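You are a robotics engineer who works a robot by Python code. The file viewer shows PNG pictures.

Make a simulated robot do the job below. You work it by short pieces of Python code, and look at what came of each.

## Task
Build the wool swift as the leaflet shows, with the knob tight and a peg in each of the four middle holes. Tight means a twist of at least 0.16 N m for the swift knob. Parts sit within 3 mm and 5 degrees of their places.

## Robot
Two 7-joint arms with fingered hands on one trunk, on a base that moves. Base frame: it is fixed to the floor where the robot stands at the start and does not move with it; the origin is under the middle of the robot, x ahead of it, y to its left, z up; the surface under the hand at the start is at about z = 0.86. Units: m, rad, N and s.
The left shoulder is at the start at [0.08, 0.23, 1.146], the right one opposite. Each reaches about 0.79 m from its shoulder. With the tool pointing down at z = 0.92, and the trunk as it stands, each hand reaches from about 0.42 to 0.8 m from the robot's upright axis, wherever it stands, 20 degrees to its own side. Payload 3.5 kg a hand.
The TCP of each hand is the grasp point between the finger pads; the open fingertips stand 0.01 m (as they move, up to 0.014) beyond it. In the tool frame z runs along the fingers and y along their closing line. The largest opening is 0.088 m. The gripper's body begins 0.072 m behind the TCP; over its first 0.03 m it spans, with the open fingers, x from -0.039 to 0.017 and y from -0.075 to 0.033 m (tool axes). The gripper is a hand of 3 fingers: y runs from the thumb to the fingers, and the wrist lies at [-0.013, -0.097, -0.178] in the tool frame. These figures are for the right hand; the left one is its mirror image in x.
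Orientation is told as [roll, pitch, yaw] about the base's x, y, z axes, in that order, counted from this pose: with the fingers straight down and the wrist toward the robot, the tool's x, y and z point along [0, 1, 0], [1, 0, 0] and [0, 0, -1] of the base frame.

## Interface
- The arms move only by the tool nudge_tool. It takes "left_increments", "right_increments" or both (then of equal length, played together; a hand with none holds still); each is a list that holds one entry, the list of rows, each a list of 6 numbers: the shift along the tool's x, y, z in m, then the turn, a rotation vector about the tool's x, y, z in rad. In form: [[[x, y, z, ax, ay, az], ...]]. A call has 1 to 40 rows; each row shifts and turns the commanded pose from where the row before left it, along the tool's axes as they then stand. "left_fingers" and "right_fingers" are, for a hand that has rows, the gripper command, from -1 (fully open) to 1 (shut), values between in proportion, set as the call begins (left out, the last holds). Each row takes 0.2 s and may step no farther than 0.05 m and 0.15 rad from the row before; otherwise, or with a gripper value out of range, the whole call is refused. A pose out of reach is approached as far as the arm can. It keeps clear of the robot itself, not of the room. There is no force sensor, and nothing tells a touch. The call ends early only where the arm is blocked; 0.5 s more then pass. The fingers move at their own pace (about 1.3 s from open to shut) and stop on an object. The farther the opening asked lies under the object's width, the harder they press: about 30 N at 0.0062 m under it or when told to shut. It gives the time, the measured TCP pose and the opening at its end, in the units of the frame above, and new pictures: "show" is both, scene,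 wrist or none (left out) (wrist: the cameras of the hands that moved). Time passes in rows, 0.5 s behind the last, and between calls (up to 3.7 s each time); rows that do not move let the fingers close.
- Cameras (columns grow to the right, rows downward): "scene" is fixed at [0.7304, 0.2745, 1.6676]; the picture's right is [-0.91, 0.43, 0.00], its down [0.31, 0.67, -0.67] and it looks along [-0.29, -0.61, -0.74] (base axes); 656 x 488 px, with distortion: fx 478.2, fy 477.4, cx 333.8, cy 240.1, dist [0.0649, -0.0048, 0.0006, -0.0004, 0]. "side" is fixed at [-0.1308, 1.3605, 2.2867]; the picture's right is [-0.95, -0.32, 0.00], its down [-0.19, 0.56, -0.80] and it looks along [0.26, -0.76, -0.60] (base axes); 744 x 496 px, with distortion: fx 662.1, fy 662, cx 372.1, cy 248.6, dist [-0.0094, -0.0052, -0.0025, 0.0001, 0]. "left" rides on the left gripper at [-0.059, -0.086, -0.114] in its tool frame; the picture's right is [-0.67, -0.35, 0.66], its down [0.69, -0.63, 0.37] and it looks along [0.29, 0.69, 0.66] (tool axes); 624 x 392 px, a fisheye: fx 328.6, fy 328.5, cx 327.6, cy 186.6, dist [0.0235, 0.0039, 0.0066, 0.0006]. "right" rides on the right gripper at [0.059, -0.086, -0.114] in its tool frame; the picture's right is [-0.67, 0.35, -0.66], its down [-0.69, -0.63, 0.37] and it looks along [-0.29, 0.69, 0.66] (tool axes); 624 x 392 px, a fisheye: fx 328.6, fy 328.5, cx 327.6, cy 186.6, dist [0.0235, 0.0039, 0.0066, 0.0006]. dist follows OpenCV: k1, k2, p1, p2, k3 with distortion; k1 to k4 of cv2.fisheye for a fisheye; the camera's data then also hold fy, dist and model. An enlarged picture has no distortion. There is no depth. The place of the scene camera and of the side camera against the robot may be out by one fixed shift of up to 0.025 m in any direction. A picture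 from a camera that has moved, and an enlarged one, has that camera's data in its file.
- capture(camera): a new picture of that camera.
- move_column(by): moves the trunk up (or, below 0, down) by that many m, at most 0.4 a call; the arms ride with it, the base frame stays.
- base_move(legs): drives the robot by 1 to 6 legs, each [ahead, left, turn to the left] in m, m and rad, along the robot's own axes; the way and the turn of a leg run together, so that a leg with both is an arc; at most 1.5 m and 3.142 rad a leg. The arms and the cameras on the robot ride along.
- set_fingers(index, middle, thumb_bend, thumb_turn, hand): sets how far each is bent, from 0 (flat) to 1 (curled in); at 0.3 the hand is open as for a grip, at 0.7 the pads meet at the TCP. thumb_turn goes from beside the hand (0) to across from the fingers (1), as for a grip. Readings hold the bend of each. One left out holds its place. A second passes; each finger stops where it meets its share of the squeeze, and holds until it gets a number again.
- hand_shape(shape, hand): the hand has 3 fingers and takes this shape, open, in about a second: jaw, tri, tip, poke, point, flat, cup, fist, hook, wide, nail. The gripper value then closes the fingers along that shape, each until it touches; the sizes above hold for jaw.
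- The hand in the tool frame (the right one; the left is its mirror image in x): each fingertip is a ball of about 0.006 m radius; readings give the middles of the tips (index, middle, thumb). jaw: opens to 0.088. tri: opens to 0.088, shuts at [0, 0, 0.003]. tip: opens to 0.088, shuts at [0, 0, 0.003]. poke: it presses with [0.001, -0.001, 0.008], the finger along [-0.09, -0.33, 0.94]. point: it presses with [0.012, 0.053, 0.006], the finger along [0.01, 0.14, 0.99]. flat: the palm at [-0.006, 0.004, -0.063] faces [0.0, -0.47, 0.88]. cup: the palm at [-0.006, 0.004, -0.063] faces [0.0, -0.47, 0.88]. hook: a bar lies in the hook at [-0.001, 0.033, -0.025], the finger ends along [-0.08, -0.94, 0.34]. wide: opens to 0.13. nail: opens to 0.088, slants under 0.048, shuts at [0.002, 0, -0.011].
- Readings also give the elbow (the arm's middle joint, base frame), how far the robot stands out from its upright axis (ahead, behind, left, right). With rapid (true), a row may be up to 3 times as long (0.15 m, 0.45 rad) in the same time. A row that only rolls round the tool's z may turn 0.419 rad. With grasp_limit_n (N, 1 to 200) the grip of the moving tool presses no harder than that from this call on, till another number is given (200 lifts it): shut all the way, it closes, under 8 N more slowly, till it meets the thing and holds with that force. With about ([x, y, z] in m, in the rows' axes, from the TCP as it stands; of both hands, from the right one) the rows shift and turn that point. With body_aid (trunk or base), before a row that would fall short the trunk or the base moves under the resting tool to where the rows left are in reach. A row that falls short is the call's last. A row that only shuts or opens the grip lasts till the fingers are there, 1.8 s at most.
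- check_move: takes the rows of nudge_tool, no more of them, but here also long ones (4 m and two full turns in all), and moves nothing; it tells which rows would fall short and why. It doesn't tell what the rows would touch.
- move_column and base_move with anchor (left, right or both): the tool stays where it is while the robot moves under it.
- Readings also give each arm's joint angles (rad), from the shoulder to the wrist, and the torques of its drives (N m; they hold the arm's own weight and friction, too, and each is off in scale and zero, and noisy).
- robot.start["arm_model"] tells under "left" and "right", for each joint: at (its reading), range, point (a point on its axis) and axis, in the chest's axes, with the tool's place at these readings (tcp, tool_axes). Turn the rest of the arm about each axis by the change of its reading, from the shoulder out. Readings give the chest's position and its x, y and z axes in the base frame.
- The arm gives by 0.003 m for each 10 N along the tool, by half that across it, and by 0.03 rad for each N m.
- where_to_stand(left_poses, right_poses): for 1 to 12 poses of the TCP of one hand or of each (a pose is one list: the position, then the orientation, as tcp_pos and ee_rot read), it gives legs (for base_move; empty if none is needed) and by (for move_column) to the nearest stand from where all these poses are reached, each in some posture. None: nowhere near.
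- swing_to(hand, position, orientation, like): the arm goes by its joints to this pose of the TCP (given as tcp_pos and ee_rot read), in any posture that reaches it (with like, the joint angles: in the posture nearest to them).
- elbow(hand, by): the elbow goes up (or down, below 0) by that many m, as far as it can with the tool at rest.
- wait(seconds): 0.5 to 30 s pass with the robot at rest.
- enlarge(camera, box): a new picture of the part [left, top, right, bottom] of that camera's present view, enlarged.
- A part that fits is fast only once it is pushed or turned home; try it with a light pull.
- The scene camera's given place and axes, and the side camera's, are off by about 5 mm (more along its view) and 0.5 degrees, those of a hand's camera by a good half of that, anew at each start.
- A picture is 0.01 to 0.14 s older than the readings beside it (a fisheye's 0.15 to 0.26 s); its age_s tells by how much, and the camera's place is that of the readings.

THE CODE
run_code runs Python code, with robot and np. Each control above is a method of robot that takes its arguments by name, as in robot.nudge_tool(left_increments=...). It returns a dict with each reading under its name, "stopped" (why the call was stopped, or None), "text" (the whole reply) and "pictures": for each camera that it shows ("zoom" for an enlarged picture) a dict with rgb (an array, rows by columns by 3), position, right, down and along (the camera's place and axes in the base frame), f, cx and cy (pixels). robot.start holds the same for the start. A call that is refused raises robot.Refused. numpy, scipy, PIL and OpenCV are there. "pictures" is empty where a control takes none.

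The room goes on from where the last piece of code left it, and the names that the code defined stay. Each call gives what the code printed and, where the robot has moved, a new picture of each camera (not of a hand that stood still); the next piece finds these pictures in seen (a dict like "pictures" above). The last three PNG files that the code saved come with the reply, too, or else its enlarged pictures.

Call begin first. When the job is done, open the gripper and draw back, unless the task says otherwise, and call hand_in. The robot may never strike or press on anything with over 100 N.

Request:
begin()

```text
The code runs in /workdir/runs/start0.
t: 0.0
left_tcp_pos: [0.4061, -0.0096, 1.1407]
left_ee_rot: [0.0, 0.001, -0.001]
left_opening: 0.088
left_shape: jaw
left_bend: [0.3, 0.3, 0.3, 0.97]
left_fingertips: [[-0.0053, 0.0491, 0.0022], [0.0093, 0.051, 0.0032], [0.0005, -0.0494, 0.0016]]
left_joint angles: [2.403, 0.82, -1.452, 2.005, 2.182, -1.777, 2.262]
left_joint torques: [7.8, 4.19, 6.33, -2.69, -0.47, 0.05, 0.1]
left_elbow: [0.2998, 0.287, 1.3433]
right_tcp_pos: [0.3331, -0.4141, 1.1578]
right_ee_rot: [0.003, 0.003, 0.002]
right_opening: 0.0873
right_shape: jaw
right_bend: [0.3, 0.3, 0.3, 0.97]
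right_fingertips: [[0.0052, 0.0493, 0.0013], [-0.0091, 0.0505, 0.0029], [-0.0001, -0.0497, 0.0009]]
right_joint angles: [-0.518, 1.587, 1.447, 2.121, 2.407, -1.972, 1.15]
right_joint torques: [2.41, 6.65, 4.37, -1.83, -0.11, 0.18, -0.03]
right_elbow: [0.0354, -0.5353, 1.1624]
trunk travel left (down, up): [-0.2, 0.255]
robot x, y, heading: [-0.0008, -0.0004, -0.0]
stands out: [0.469, 0.23, 0.343, 0.608]
chest position: [0.0215, -0.0015, 1.1232]
chest axes: [[0.9851, 0.0001, -0.1719], [0.0, 1.0, 0.0008], [0.1719, -0.0007, 0.9851]]
at 0 s; pictures: scene, right, left, side
```

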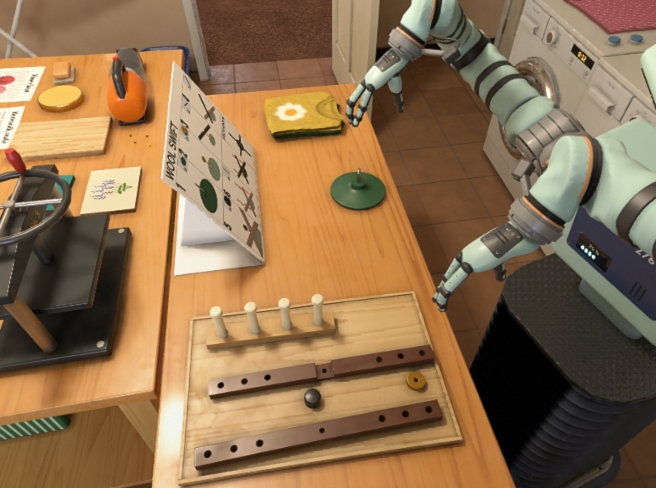

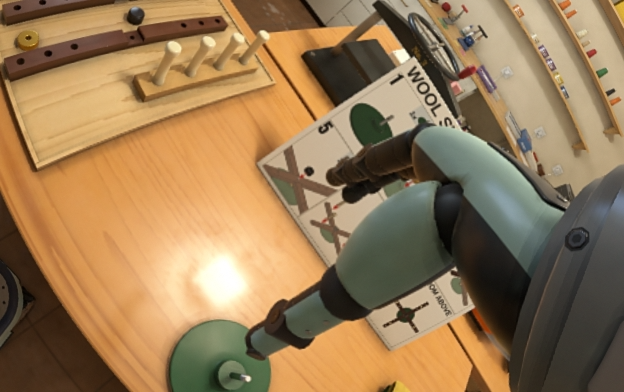

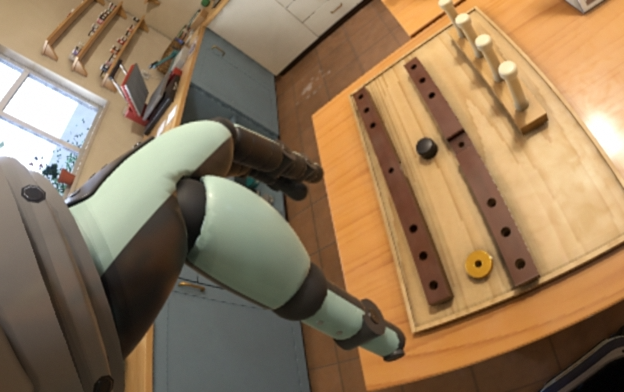

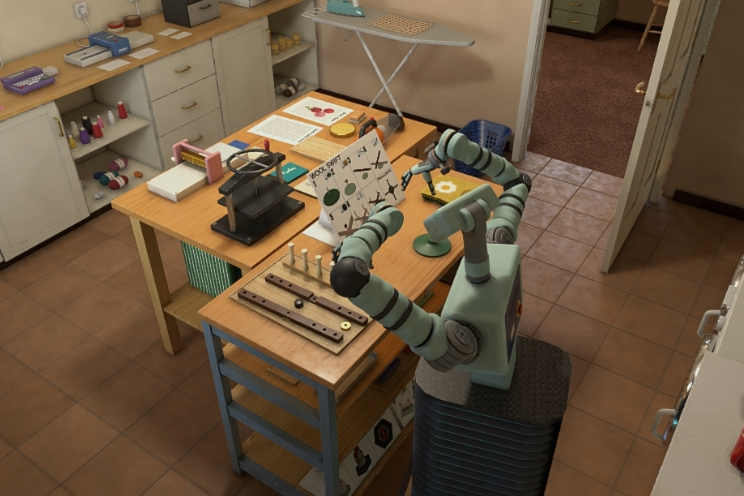

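```python
import numpy as np, cv2
from PIL import Image
print(robot.start.keys())
print(robot.start['arm_model'])
for k,v in robot.start['pictures'].items():
    print(k, {a:(b if a!='rgb' else b.shape) for a,b in v.items()})
def save(p,name): Image.fromarray(np.asarray(p['rgb']).astype(np.uint8)).save(name)
r=robot.enlarge(camera='side',box=[295,125,415,245]); save(r['pictures']['zoom'],'a.png')
print({a:(b if a!='rgb' else b.shape) for a,b in r['pictures']['zoom'].items()})
r=robot.enlarge(camera='scene',box=[130,50,300,280]); save(r['pictures']['zoom'],'b.png')
r=robot.enlarge(camera='right',box=[245,45,500,360]); save(r['pictures']['zoom'],'c.png')
```

```text
dict_keys(['stopped', 'text', 't', 'left_tcp_pos', 'left_ee_rot', 'left_opening', 'left_shape', 'left_bend', 'left_fingertips', 'left_joint angles', 'left_joint torques', 'left_elbow', 'right_tcp_pos', 'right_ee_rot', 'right_opening', 'right_shape', 'right_bend', 'right_fingertips', 'right_joint angles', 'right_joint torques', 'right_elbow', 'trunk travel left (down, up)', 'robot x, y, heading', 'stands out', 'chest position', 'chest axes', 'pictures', 'arm_model'])
{'left': {'at': [2.40314, 0.81943, -1.45281, 2.00503, 2.18149, -1.77762, 2.26195], 'range': [[-1.15192, 2.96706], [-0.40143, 2.56563], [-2.56563, 2.56563], [0.03491, 2.51327], [-2.86234, 2.86234], [-2.86234, 2.86234], [-3.00197, 3.00197]], 'point': [[0.0389, 0.1738, -0.0008], [0.0523, 0.231, 0.0323], [0.105, 0.2568, 0.101], [0.2351, 0.2893, 0.2662], [0.2512, 0.195, 0.273], [0.2465, 0.0033, 0.2409], [0.2867, 0.0033, 0.2033]], 'axis': [[0.0002, -0.9556, -0.2948], [-0.7402, -0.1984, 0.6424], [-0.5836, -0.285, -0.7604], [0.7744, 0.0865, -0.6268], [0.0238, 0.9859, 0.1655], [-0.8212, 0.5517, -0.1461], [-0.7303, 0.0005, 0.6832]], 'slides': [False, False,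 False, False, False, False, False], 'tcp': [0.3726, -0.0095, 0.0824], 'tool_axes': [[-0.0001, 1.0, -0.0009], [0.9851, 0.0003, 0.1721], [0.1721, -0.0009, -0.9851]]}, 'right': {'at': [-0.51854, 1.58581, 1.4467, 2.12058, 2.40663, -1.97292, 1.15087], 'range': [[-1.15192, 2.96706], [-0.40143, 2.56563], [-2.56563, 2.56563], [0.03491, 2.51327], [-2.86234, 2.86234], [-2.86234, 2.86234], [-3.00197, 3.00197]], 'point': [[0.0389, -0.1722, -0.0005], [0.029, -0.2388, 0.002], [0.0164, -0.3281, 0.0066], [0.0037, -0.5377, 0.0409], [0.0608, -0.5185, 0.1155], [0.1708, -0.4247, 0.2454], [0.211, -0.4247, 0.2078]], 'axis': [[-0.0004, -0.9551, 0.2962], [-0.8691, 0.1469, 0.4724], [-0.1395, -0.9889, 0.0508], [-0.8036, 0.1431, 0.5777], [0.5662, 0.4827, 0.6681], [0.9059, -0.3521, 0.2353], [0.7299, 0.0003, -0.6836]], 'slides': [False, False, False, False, False, False, False], 'tcp': [0.2968, -0.412, 0.0868], 'tool_axes': [[-0.0008, 1.0, -0.0004], [0.9852, 0.0009, 0.1715], [0.1715, -0.0003, -0.9852]]}}
scene {'position': array([0.7304, 0.2745, 1.6676]), 'right': array([-0.9051,  0.4252,  0.    ]), 'down': array([ 0.3146,  0.6697, -0.6727]), 'along': array([-0.286 , -0.6089, -0.7399]), 'f': 478.2, 'cx': 333.8, 'cy': 240.1, 'fy': 477.4, 'dist': array([ 0.0649, -0.0048,  0.0006, -0.0004,  0.    ]), 'model': 'radial', 'age_s': 0.119, 'rgb': (488, 656, 3)}
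right {'position': array([ 0.2453, -0.3543,  1.2712]), 'right': array([ 0.3501, -0.6714,  0.6532]), 'down': array([-0.6308, -0.6845, -0.3655]), 'along': array([ 0.6925, -0.2841, -0.6631]), 'f': 328.6, 'cx': 327.6, 'cy': 186.6, 'fy': 328.5, 'dist': array([0.0235, 0.0039, 0.0066, 0.0006]), 'model': 'fisheye', 'age_s': 0.231, 'rgb': (392, 624, 3)}
left {'position': array([ 0.3198, -0.0706,  1.2544]), 'right': array([-0.3486, -0.6693, -0.6562]), 'down': array([-0.63  ,  0.6857, -0.3646]), 'along': array([ 0.694 ,  0.2864, -0.6606]), 'f': 328.6, 'cx': 327.6, 'cy': 186.6, 'fy': 328.5, 'dist': array([0.0235, 0.0039, 0.0066, 0.0006]), 'model': 'fisheye', 'age_s': 0.212, 'rgb': (392, 624, 3)}
side {'position': array([-0.1308,  1.3605,  2.2867]), 'right': array([-0.9457, -0.3249,  0.    ]), 'down': array([-0.194 ,  0.5648, -0.8021]), 'along': array([ 0.2606, -0.7586, -0.5972]), 'f': 662.1, 'cx': 372.1, 'cy': 248.6, 'fy': 662.0, 'dist': array([-0.0094, -0.0052, -0.0025,  0.0001,  0.    ]), 'model': 'radial', 'age_s': 0.058, 'rgb': (496, 744, 3)}
{'position': array([-0.1308,  1.3605,  2.2867]), 'right': array([-0.9457, -0.3249,  0.    ]), 'down': array([-0.194 ,  0.5648, -0.8021]), 'along': array([ 0.2606, -0.7586, -0.5972]), 'f': 2761.5, 'cx': 443.3, 'cy': 515.1, 'age_s': 0.058, 'rgb': (500, 744, 3)}
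at 0 s; pictures: a.png, b.png, c.png
```

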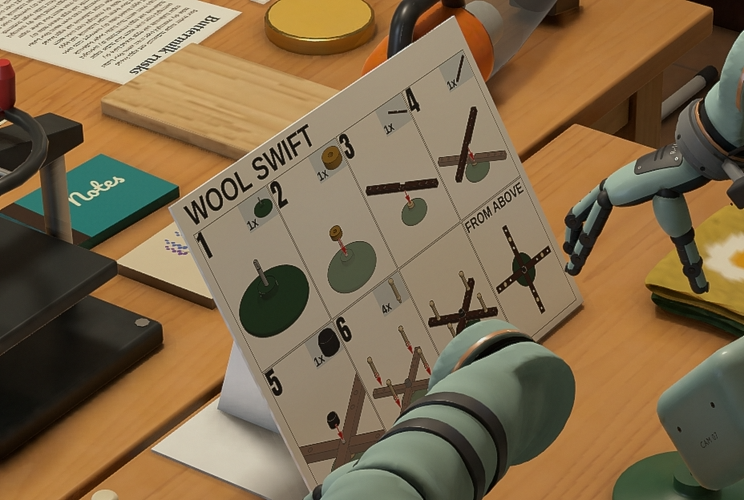

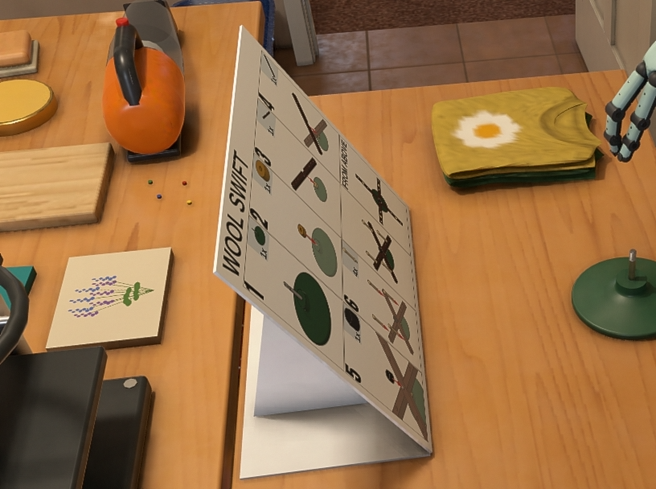

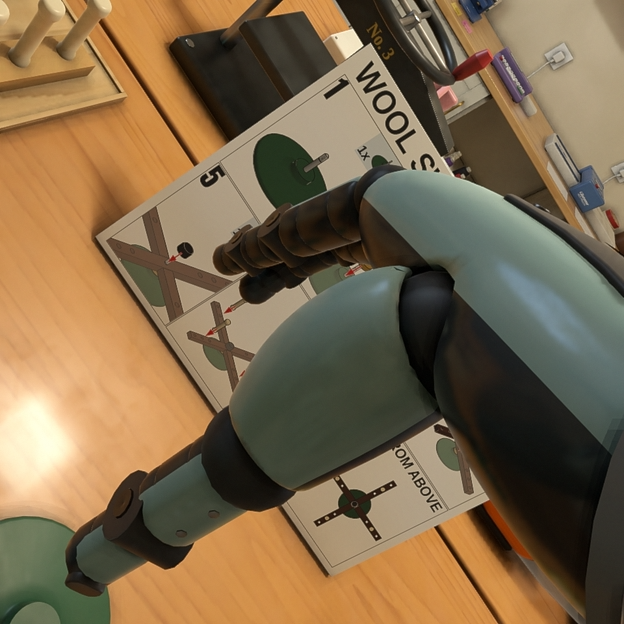

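```python
r=robot.enlarge(camera='side',box=[325,128,400,200]); save(r['pictures']['zoom'],'a.png')
r=robot.enlarge(camera='scene',box=[170,280,470,488]); save(r['pictures']['zoom'],'b.png')
r=robot.enlarge(camera='left',box=[340,0,624,340]); save(r['pictures']['zoom'],'c.png')
```

```text
at 0 s; pictures: a.png, b.png, c.png
```

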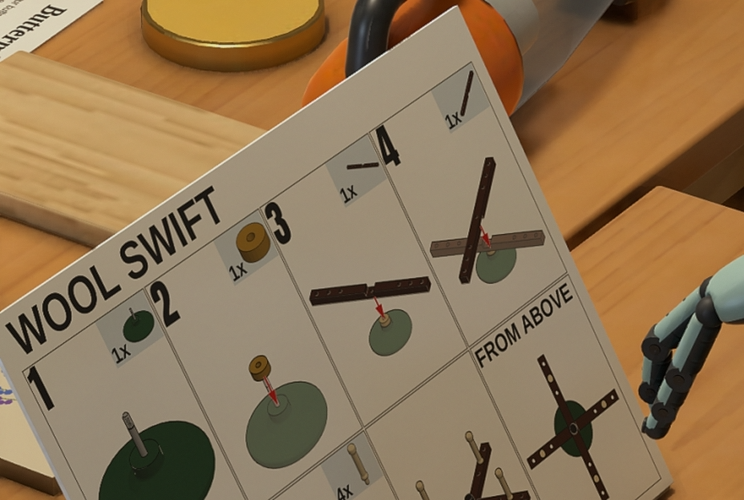

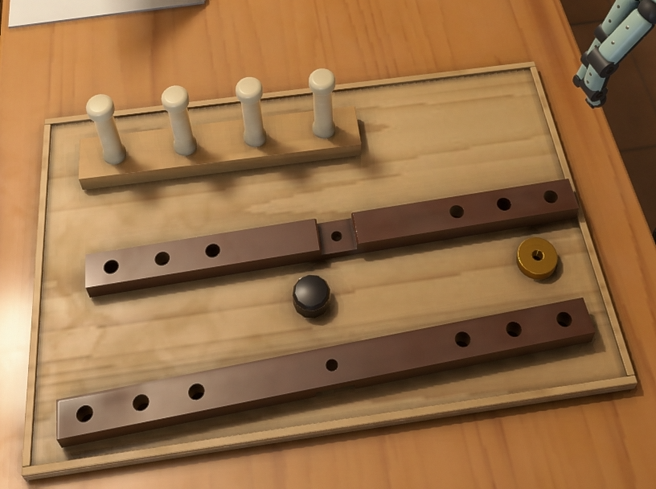

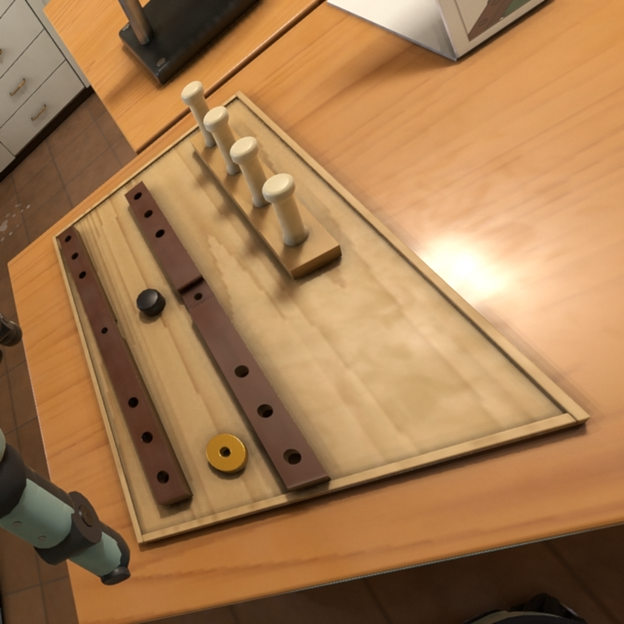

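```python
from scipy.spatial.transform import Rotation as Rot
from scipy.optimize import least_squares
np.set_printoptions(precision=4,suppress=True,linewidth=160)
R0=np.array([[0,1,0],[1,0,0],[0,0,-1.]]).T
def rotm(rpy): return Rot.from_euler('xyz',rpy).as_matrix()@R0
def torpy(R): return Rot.from_matrix(R@R0.T).as_euler('xyz')
def camM(c): return np.array([c['right'],c['down'],c['along']],float).T
def Kof(c): return np.array([[c['f'],0,c['cx']],[0,c.get('fy',c['f']),c['cy']],[0,0,1.]])
def ray(c,uv):
    K=Kof(c); p=np.array([[uv]],float); m=c.get('model')
    if m=='fisheye': n=cv2.fisheye.undistortPoints(p,K,np.array(c['dist'],float))[0,0]
    elif m=='radial': n=cv2.undistortPoints(p,K,np.array(c['dist'],float))[0,0]
    else: n=np.array([(uv[0]-K[0,2])/K[0,0],(uv[1]-K[1,2])/K[1,1]])
    d=camM(c)@np.array([n[0],n[1],1]); return np.array(c['position'],float),d/np.linalg.norm(d)
def proj(c,P):
    P=np.atleast_2d(np.array(P,float)); q=(P-c['position'])@camM(c); K=Kof(c); m=c.get('model')
    if m=='fisheye':
        r=np.hypot(q[:,0],q[:,1]); th=np.arctan2(r,q[:,2]); k=c['dist']
        td=th*(1+k[0]*th**2+k[1]*th**4+k[2]*th**6+k[3]*th**8); n=q[:,:2]/np.maximum(r,1e-12)[:,None]*td[:,None]
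        return n*[K[0,0],K[1,1]]+K[:2,2]
    if m=='radial':
        return cv2.projectPoints(q.reshape(-1,1,3),np.zeros(3),np.zeros(3),K,np.array(c['dist'],float))[0].reshape(-1,2)
    return q[:,:2]/q[:,2:]*[K[0,0],K[1,1]]+K[:2,2]
def onz(c,uv,z):
    o,d=ray(c,uv); return o+d*(z-o[2])/d[2]
def tri(*obs):
    A=np.zeros((3,3));b=np.zeros(3);rs=[ray(c,uv) for c,uv in obs]
    for o,d in rs:
        M=np.eye(3)-np.outer(d,d);A+=M;b+=M@o
    P=np.linalg.solve(A,b)
    return P,[round(float(np.linalg.norm(np.cross(P-o,d))),4) for o,d in rs]
def zoom(cam,box,name=None):
    p=robot.enlarge(camera=cam,box=[int(x) for x in box])['pictures']['zoom']
    if name: save(p,name)
    return p
S0=robot.start['pictures']
zs=zoom('scene',[170,280,470,488]); zl=zoom('left',[340,0,624,340])
pairs={'washer':((537,255),(225,452)),'Actr':((336,236),(198,296)),'An1':((550,197),(292,457)),'An2':((503,204),(265,411)),'An3':((457,212),(241,371)),
'Af3':((212,250),(160,233)),'Af2':((162,258),(148,213)),'Af1':((111,267),(138,196)),
'Bctr':((332,365),(104,330)),'Bn1':((564,320),(163,477)),'Bn2':((514,329),(147,437)),'Bn3':((462,339),(133,402)),'Bf3':((196,391),(82,275)),'Bf2':((141,402),(75,256)),'Bf1':((84,413),(68,238)),
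'knob':((311,291),(149,299)),'p1':((322,78),(279,184)),'p2':((249,86),(244,146)),'p3':((175,95),(217,115)),'p4':((100,104),(192,90)),'traycorner':((534,63),(588,421))}
for k,(a,b) in pairs.items(): print(k,*tri((zs,a),(zl,b)))
zb=zoom('scene',[320,150,400,220],'a.png'); zr=zoom('right',[160,310,280,392],'b.png'); zsd=zoom('side',[400,220,470,270],'c.png')
```

```text
washer [ 0.4397 -0.0205  0.8785] [0.0071, 0.0071]
Actr [ 0.5775 -0.104   0.8815] [0.0073, 0.0073]
An1 [ 0.4052 -0.0574  0.8855] [0.0071, 0.0071]
An2 [ 0.4438 -0.068   0.8873] [0.0071, 0.0071]
An3 [ 0.482  -0.0776  0.8894] [0.0077, 0.0077]
Af3 [ 0.6727 -0.1302  0.8912] [0.0069, 0.0069]
Af2 [ 0.7107 -0.1402  0.8922] [0.007, 0.007]
Af1 [ 0.749  -0.1507  0.8905] [0.0068, 0.0068]
Bctr [ 0.6253 -0.0072  0.8905] [0.0075, 0.0075]
Bn1 [0.4523 0.0364 0.8854] [0.0072, 0.0072]
Bn2 [0.4907 0.0264 0.8877] [0.0075, 0.0075]
Bn3 [0.5296 0.0166 0.8884] [0.0072, 0.0072]
Bf3 [ 0.7212 -0.0313  0.8908] [0.0067, 0.0067]
Bf2 [ 0.7595 -0.0413  0.8904] [0.0069, 0.0069]
Bf1 [ 0.7985 -0.0512  0.8909] [0.0071, 0.0071]
knob [ 0.6155 -0.0678  0.8867] [0.0075, 0.0075]
p1 [ 0.5452 -0.1961  0.9658] [0.0068, 0.0068]
p2 [ 0.6016 -0.2133  0.9661] [0.0064, 0.0064]
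p3 [ 0.6582 -0.2315  0.9644] [0.0063, 0.0063]
p4 [ 0.7151 -0.2479  0.9647] [0.0057, 0.0057]
traycorner [ 0.3373 -0.1879  0.8732] [0.0068, 0.0068]
at 0 s; pictures: a.png, b.png, c.png
```

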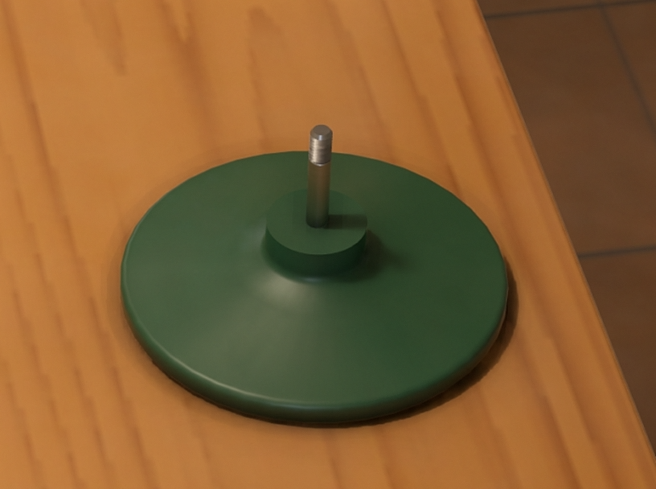

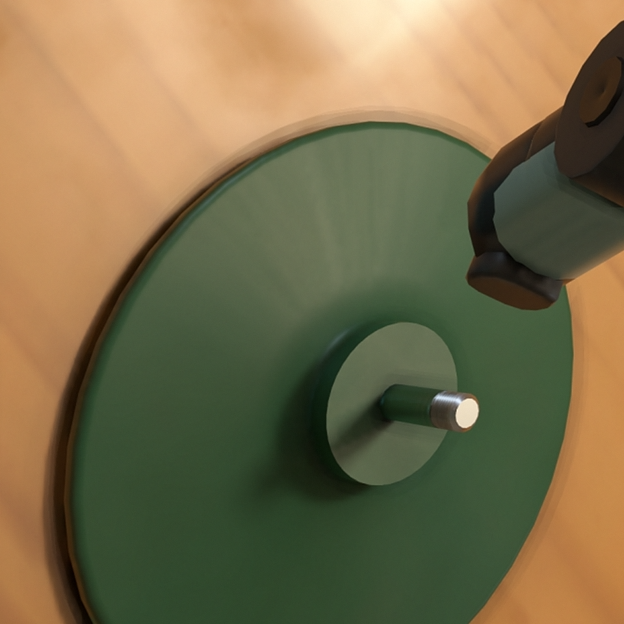

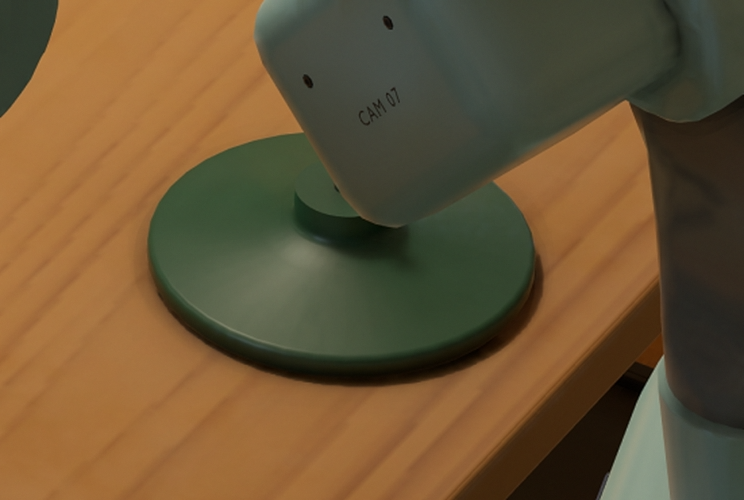

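```python
print(tri((zb,(321,130)),(zr,(467,412))), tri((zb,(317,222)),(zr,(392,402))))
sc=S0['scene']
for uv in [(408,215),(510,487),(365,88),(153,487),(175,272),(265,263),(257,150),(215,93),(415,292),(463,443),(180,485),(191,318),(345,125),(268,138)]:
    print(uv,onz(sc,uv,0.86))
for h in ['left','right']:
    s=robot.start; R=rotm(s[h+'_ee_rot']); tips=np.array(s[h+'_tcp_pos'])+np.array(s[h+'_fingertips'])@R.T
    print(h,tips,proj(sc,tips),proj(S0['side'],tips),proj(S0[h],tips))
z1=zoom('scene',[420,265,480,320],'a.png'); z2=zoom('scene',[335,70,420,135],'b.png'); z3=zoom('side',[390,150,450,210],'c.png')
```

```text
(array([ 0.2954, -0.5209,  0.9341]), [0.0065, 0.0065]) (array([ 0.2949, -0.5219,  0.8913]), [0.0065, 0.0065])
(408, 215) [ 0.2229 -0.3882  0.86  ]
(510, 487) [0.3915 0.1862 0.86  ]
(365, 88) [ 0.0493 -0.9416  0.86  ]
(153, 487) [ 0.8847 -0.0458  0.86  ]
(175, 272) [ 0.7645 -0.4509  0.86  ]
(265, 263) [ 0.583  -0.3927  0.86  ]
(257, 150) [ 0.4666 -0.7825  0.86  ]
(215, 93) [ 0.4896 -1.1123  0.86  ]
(415, 292) [ 0.3278 -0.1868  0.86  ]
(463, 443) [0.4178 0.1039 0.86  ]
(180, 485) [ 0.8475 -0.0305  0.86  ]
(191, 318) [ 0.7619 -0.3216  0.86  ]
(345, 125) [ 0.1958 -0.7868  0.86  ]
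(268, 138) [ 0.4204 -0.8218  0.86  ]
left [[ 0.4552 -0.0149  1.1385]
 [ 0.4571 -0.0004  1.1374]
 [ 0.3567 -0.0091  1.1391]] [[427.3153 296.0799]
 [432.0111 305.183 ]
 [490.0913 274.5639]] [[334.3569 259.3131]
 [331.8396 262.4372]
 [366.3569 267.3166]] [[312.8837 178.0424]
 [296.7522 193.9227]
 [382.3473 341.3276]]
right [[ 0.3824 -0.4088  1.1564]
 [ 0.3836 -0.4231  1.1547]
 [ 0.2834 -0.4143  1.157 ]] [[346.9174 120.4698]
 [342.9621 117.4309]
 [391.8504 105.9921]] [[399.668  189.4037]
 [400.581  187.5946]
 [429.6298 193.6247]] [[344.4432 173.9404]
 [359.119  190.7072]
 [274.0718 336.7283]]
at 0 s; pictures: a.png, b.png, c.png
```

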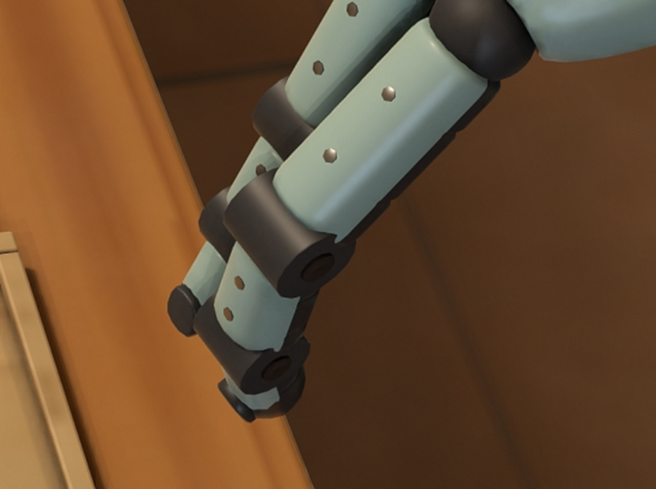

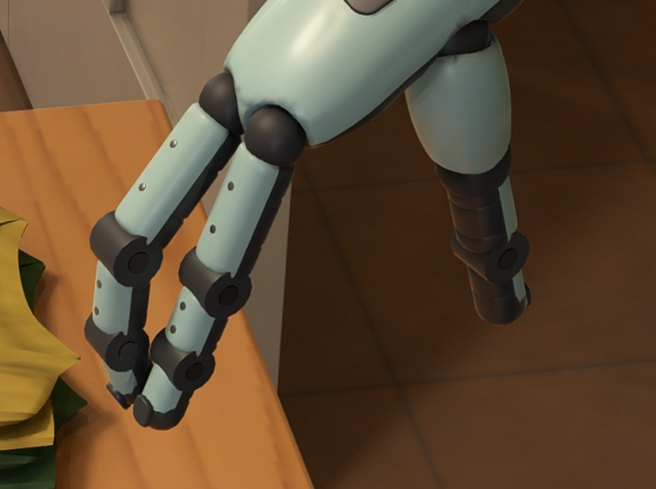

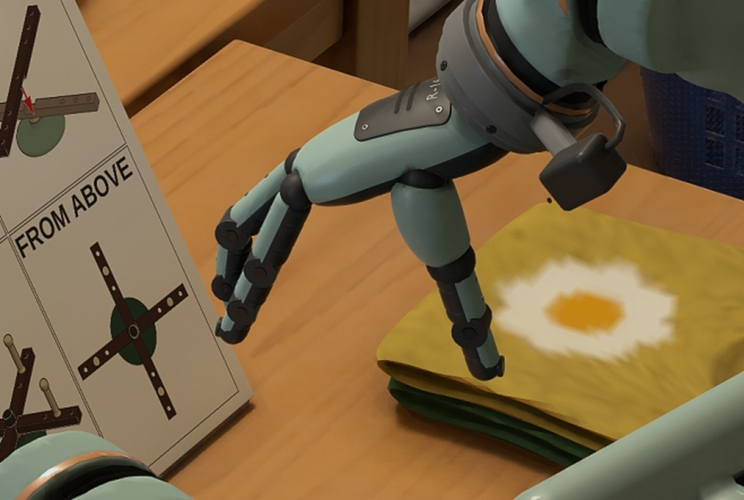

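```python
d=np.radians
H=d(-16)
lp=[[0.44,-0.02,0.88,0,0,H-d(45)],[0.605,-0.111,0.885,0,0,H-d(90)],[0.655,-0.015,0.885,0,0,H-d(90)],[0.615,-0.068,0.885,0,0,H-d(45)],[0.715,-0.248,0.95,0,0,H-d(20)],
[0.295,-0.521,0.92,0,0,H-d(90)],[0.295,-0.521,0.92,0,0,H],[0.295,-0.521,0.92,0,0,H-d(45)],[0.295,-0.521,1.0,0,0,H-d(90)],[0.295,-0.521,1.0,0,0,H]]
r=robot.where_to_stand(left_poses=lp); print(r['text'])
r=robot.where_to_stand(left_poses=lp,right_poses=[[0.28,-0.57,0.88,0,0,H+d(60)]]); print(r['text'])
rp=[[0.44,-0.02,0.88,0,0,H+d(45)],[0.605,-0.111,0.885,0,0,H+d(90)],[0.655,-0.015,0.885,0,0,H+d(90)],[0.615,-0.068,0.885,0,0,H+d(45)],[0.715,-0.248,0.95,0,0,H+d(20)],
[0.295,-0.521,0.92,0,0,H+d(90)],[0.295,-0.521,0.92,0,0,H],[0.295,-0.521,0.92,0,0,H+d(45)]]
r=robot.where_to_stand(right_poses=rp); print(r['text'])
```

```text
legs: [[0.0, -0.225, 0.0], [0.0, 0.0, -0.524]]
by: -0.1
legs: [[0.0, -0.225, 0.0], [0.0, 0.0, -0.524]]
by: -0.1
legs: [[0.0, 0.0, 0.524]]
by: 0.0
at 0 s; pictures: scene, side
```

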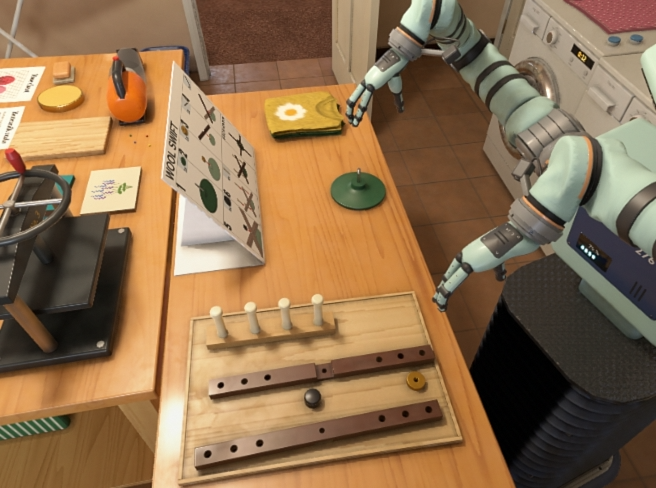

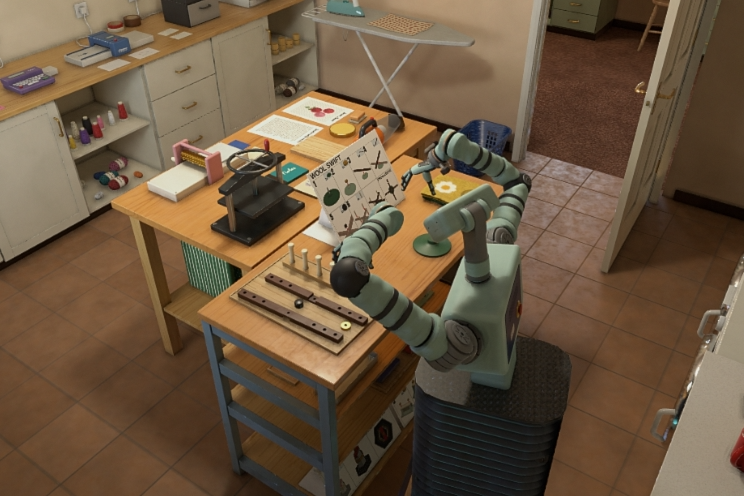

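```python
ST={'r':robot.start}
def upd(r):
    ST['r']=r
    if r.get('stopped'): print('STOPPED:',r['stopped'])
    return r
def pose(h,r=None):
    r=r or ST['r']; return np.array(r[h+'_tcp_pos'],float),rotm(r[h+'_ee_rot'])
def show(h):
    r=ST['r']; print(h,'t',r['t'],'pos',np.array(r[h+'_tcp_pos']),'rpy',np.degrees(r[h+'_ee_rot']).round(2),'open',r[h+'_opening'],'q',np.array(r[h+'_joint angles']).round(2),'elb',np.array(r[h+'_elbow']).round(3))
def mkrows(p0,Ra,p1,Rb,step=0.03,astep=0.12,nmin=1):
    rv=Rot.from_matrix(Ra.T@Rb).as_rotvec()
    n=int(max(nmin,np.ceil(np.linalg.norm(p1-p0)/step),np.ceil(np.linalg.norm(rv)/astep)))
    rows=[]
    for i in range(n):
        Ri=Ra@Rot.from_rotvec(rv*i/n).as_matrix()
        rows.append([float(x) for x in np.r_[Ri.T@((p1-p0)/n),rv/n]])
    return rows
r=upd(robot.base_move(legs=[[0,0,-0.33],[0.03,-0.265,0]]))
print(r['text'])
```

```text
t: 3.5
left_tcp_pos: [0.3239, -0.405, 1.1411]
left_ee_rot: [0.002, 0.002, -0.323]
left_opening: 0.088
left_shape: jaw
left_bend: [0.3, 0.3, 0.3, 0.97]
left_fingertips: [[-0.0053, 0.0491, 0.0022], [0.0093, 0.051, 0.0032], [0.0005, -0.0494, 0.0016]]
left_joint angles: [2.403, 0.819, -1.454, 2.004, 2.183, -1.778, 2.26]
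left_joint torques: [7.84, 4.32, 6.01, -2.55, -0.56, 0.08, 0.09]
left_elbow: [0.322, -0.0872, 1.348]
right_tcp_pos: [0.1256, -0.7645, 1.1589]
right_ee_rot: [0.001, 0.003, -0.323]
right_opening: 0.0874
right_shape: jaw
right_bend: [0.3, 0.3, 0.3, 0.97]
right_fingertips: [[0.0052, 0.0493, 0.0013], [-0.0091, 0.0505, 0.0029], [-0.0001, -0.0497, 0.0009]]
right_joint angles: [-0.518, 1.585, 1.445, 2.121, 2.407, -1.972, 1.15]
right_joint torques: [2.34, 6.96, 4.48, -1.94, -0.2, 0.12, -0.01]
right_elbow: [-0.2006, -0.7871, 1.1658]
trunk travel left (down, up): [-0.2, 0.255]
robot x, y, heading: [-0.0556, -0.2642, -0.321]
stands out: [0.469, 0.263, 0.344, 0.607]
chest position: [-0.0352, -0.273, 1.1237]
chest axes: [[0.9342, -0.3127, -0.1718], [0.3175, 0.9483, 0.0002], [0.1628, -0.0548, 0.9851]]
at 4 s; pictures: scene, right, left, side
```

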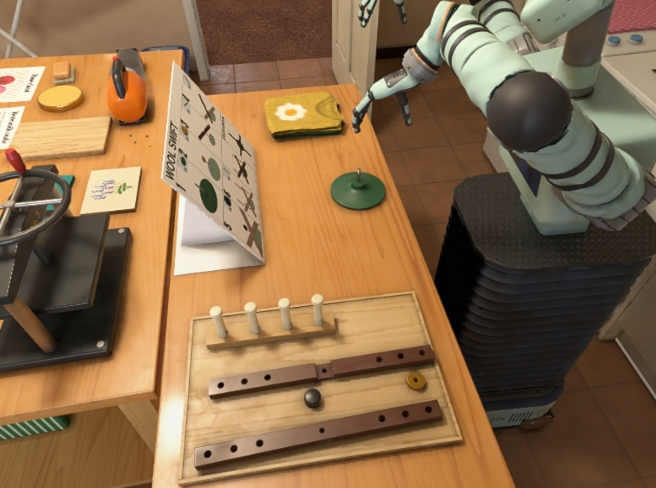

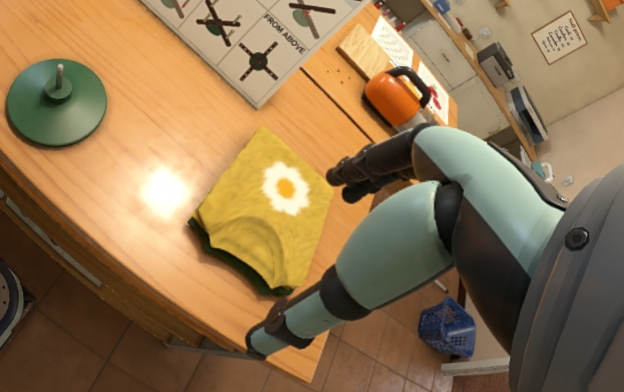

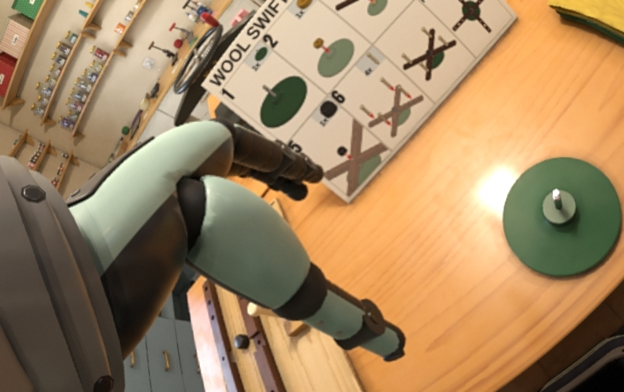

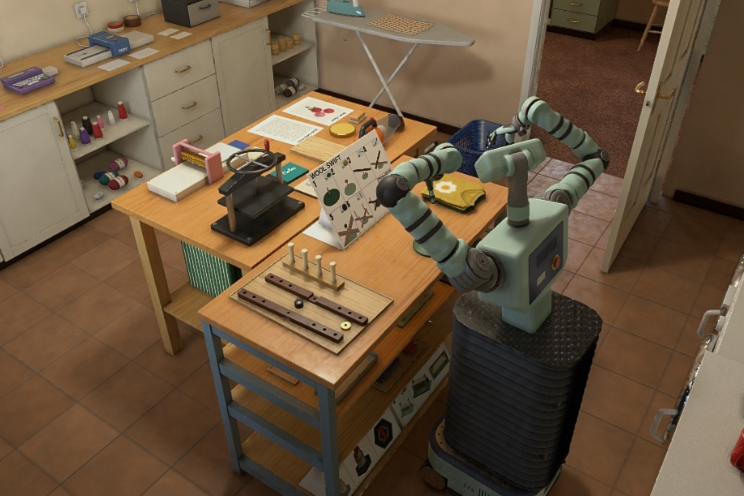

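```python
def rsave(p,name,ang):
    im=Image.fromarray(np.asarray(p['rgb']).astype(np.uint8)).rotate(ang,expand=True,resample=Image.BICUBIC); im.save(name)
z=zoom('left',[310,70,440,205]); rsave(z,'a.png',-45)
z=zoom('left',[390,0,520,110]); rsave(z,'b.png',-45)
z=zoom('left',[220,0,400,140]); rsave(z,'c.png',-45)
```

```text
at 4 s; pictures: a.png, b.png, c.png
```

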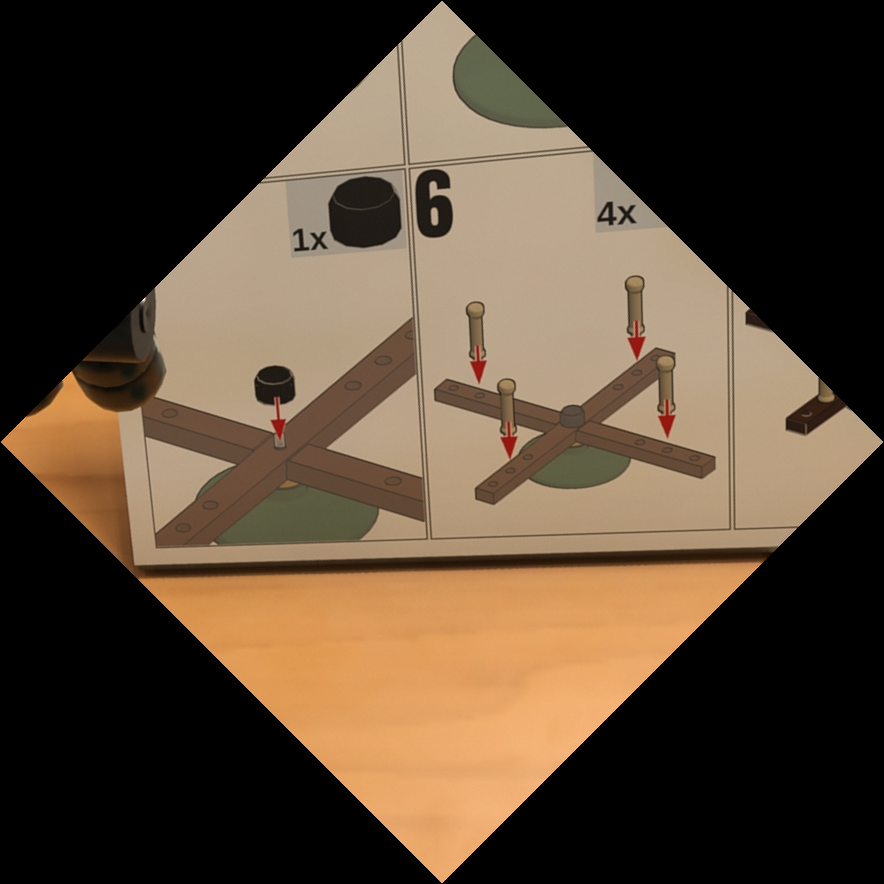

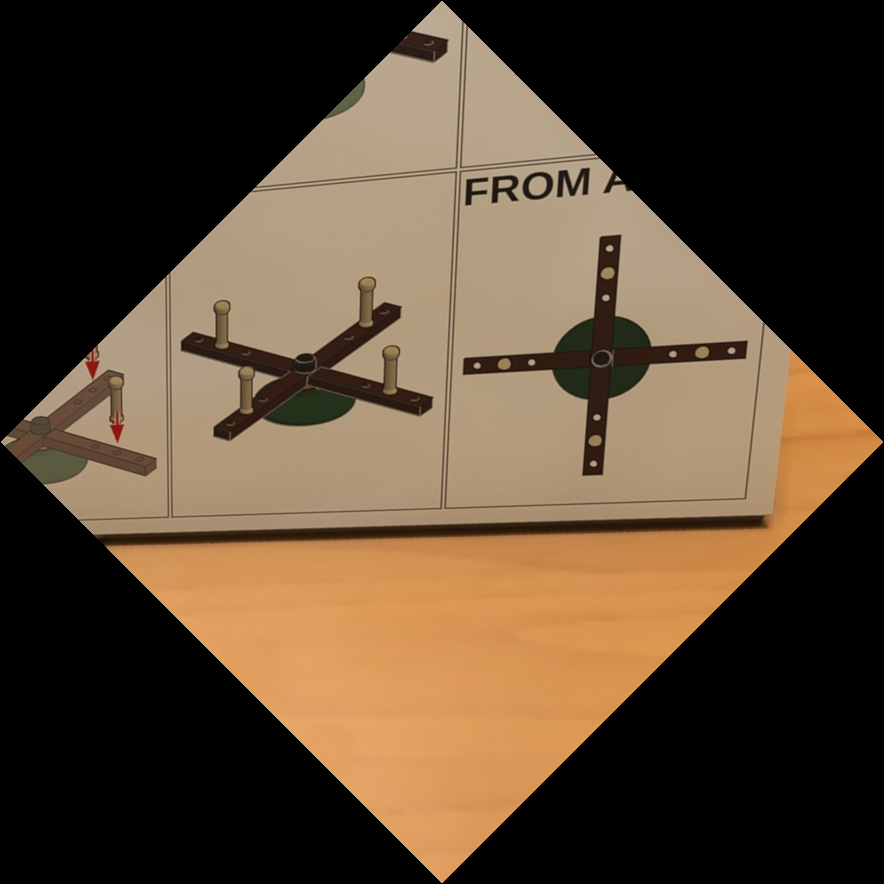

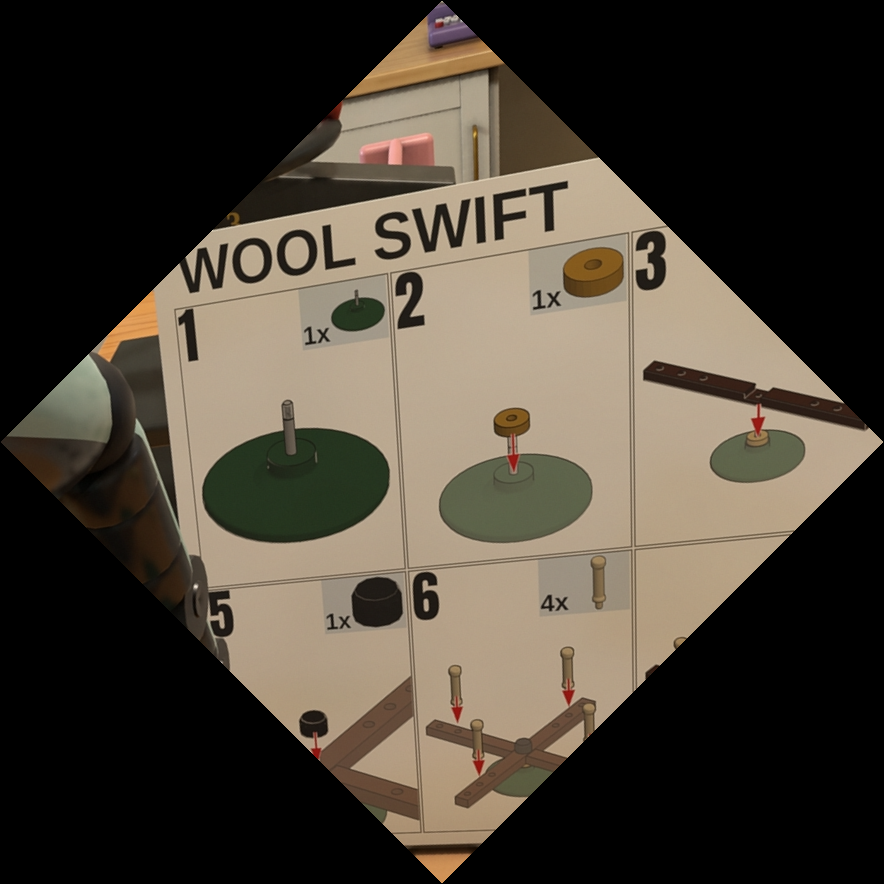

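```python
print({a:(b if a!='rgb' else b.shape) for a,b in z.items()})
print({a:(b if a!='rgb' else b.shape) for a,b in seen['left'].items()})
def Rz(yaw_deg,roll=0,pitch=0): return rotm(np.radians([roll,pitch,yaw_deg]))
def send(h,rows,fingers=None,**kw):
    r=None
    for i in range(0,len(rows),40):
        a={h+'_increments':[rows[i:i+40]]}
        if fingers is not None: a[h+'_fingers']=float(fingers)
        a.update(kw)
        r=upd(robot.nudge_tool(**a))
        if r.get('stopped'): break
    return r
def check(h,p,R):
    p0,Ra=pose(h); rows=mkrows(p0,Ra,np.array(p,float),R,0.045,0.14)
    return robot.check_move(**{h+'_increments':[rows[:40]]})['text']
def err(h,p,R):
    p1,R1=pose(h); return (p1-p)*1000, np.degrees(Rot.from_matrix(R1@R.T).as_rotvec())
def goto(h,p,R=None,step=0.03,astep=0.12,fingers=None,quiet=False,**kw):
    p0,Ra=pose(h); p=np.array(p,float); R=Ra if R is None else R
    r=send(h,mkrows(p0,Ra,p,R,step,astep),fingers,**kw)
    if not quiet: print('err mm,deg',*[x.round(2) for x in err(h,p,R)]); show(h)
    return r
print(check('left',[0.50,-0.05,1.08],Rz(-30)))
r=goto('left',[0.50,-0.05,1.08],Rz(-30))
print(r['text'])
r=upd(robot.wait(seconds=0.5)); show('left')
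r=upd(robot.wait(seconds=0.5)); show('left')
```

```text
{'position': array([ 0.2244, -0.434 ,  1.2557]), 'right': array([-0.544 , -0.5241, -0.6551]), 'down': array([-0.3795,  0.8502, -0.365 ]), 'along': array([ 0.7484,  0.05  , -0.6614]), 'f': 994.1, 'cx': 376.0, 'cy': 709.1, 'age_s': 0.211, 'rgb': (624, 624, 3)}
{'position': array([ 0.2244, -0.434 ,  1.2557]), 'right': array([-0.544 , -0.5241, -0.6551]), 'down': array([-0.3795,  0.8502, -0.365 ]), 'along': array([ 0.7484,  0.05  , -0.6614]), 'f': 328.6, 'cx': 327.6, 'cy': 186.6, 'fy': 328.5, 'dist': array([0.0235, 0.0039, 0.0066, 0.0006]), 'model': 'fisheye', 'age_s': 0.211, 'rgb': (392, 624, 3)}
every row is in reach
left fingertips at the last pose, as now bent (base frame): [[0.538, -0.078, 1.077], [0.546, -0.067, 1.076], [0.455, -0.025, 1.078]]
err mm,deg [-2.6  2.8 -3.5] [-0.24  0.27 -0.19]
left t 7.1 pos [ 0.4974 -0.0472  1.0765] rpy [ -0.34   0.11 -30.19] open 0.088 q [ 1.74  1.97 -1.37  2.05  2.08 -1.18  0.64] elb [0.197 0.197 1.227]
t: 7.1
left_tcp_pos: [0.4974, -0.0472, 1.0765]
left_ee_rot: [-0.006, 0.002, -0.527]
left_opening: 0.088
left_shape: jaw
left_bend: [0.3, 0.3, 0.3, 0.97]
left_fingertips: [[-0.0053, 0.0491, 0.0022], [0.0093, 0.051, 0.0032], [0.0005, -0.0494, 0.0016]]
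left_joint angles: [1.742, 1.974, -1.368, 2.049, 2.075, -1.18, 0.639]
left_joint torques: [4.67, 0.86, 7.68, -1.58, -0.25, 0.58, 0.12]
left_elbow: [0.1973, 0.1967, 1.2269]
right_tcp_pos: [0.1257, -0.764, 1.1591]
right_ee_rot: [0.001, 0.003, -0.323]
right_opening: 0.0874
right_shape: jaw
right_bend: [0.3, 0.3, 0.3, 0.97]
right_fingertips: [[0.0052, 0.0493, 0.0013], [-0.0091, 0.0505, 0.0029], [-0.0001, -0.0497, 0.0009]]
right_joint angles: [-0.518, 1.585, 1.445, 2.121, 2.407, -1.972, 1.15]
right_joint torques: [2.43, 7.05, 4.28, -1.59, -0.13, 0.15, -0.03]
right_elbow: [-0.2006, -0.7871, 1.1658]
left joints allow a turn about the tool's z of: [0.873, -1.571]
trunk travel left (down, up): [-0.2, 0.255]
robot x, y, heading: [-0.0556, -0.2641, -0.321]
stands out: [0.522, 0.263, 0.593, 0.607]
chest position: [-0.0352, -0.2725, 1.1237]
chest axes: [[0.9342, -0.3127, -0.1717], [0.3174, 0.9483, 0.0], [0.1628, -0.0545, 0.9852]]
left t 7.6 pos [ 0.4973 -0.0474  1.0766] rpy [ -0.34   0.11 -30.19] open 0.088 q [ 1.74  1.97 -1.37  2.05  2.08 -1.18  0.64] elb [0.197 0.197 1.227]
left t 8.1 pos [ 0.4973 -0.0475  1.0766] rpy [ -0.34   0.11 -30.19] open 0.088 q [ 1.74  1.97 -1.37  2.05  2.08 -1.18  0.64] elb [0.197 0.197 1.227]
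at 8 s; pictures: scene, left, side
```

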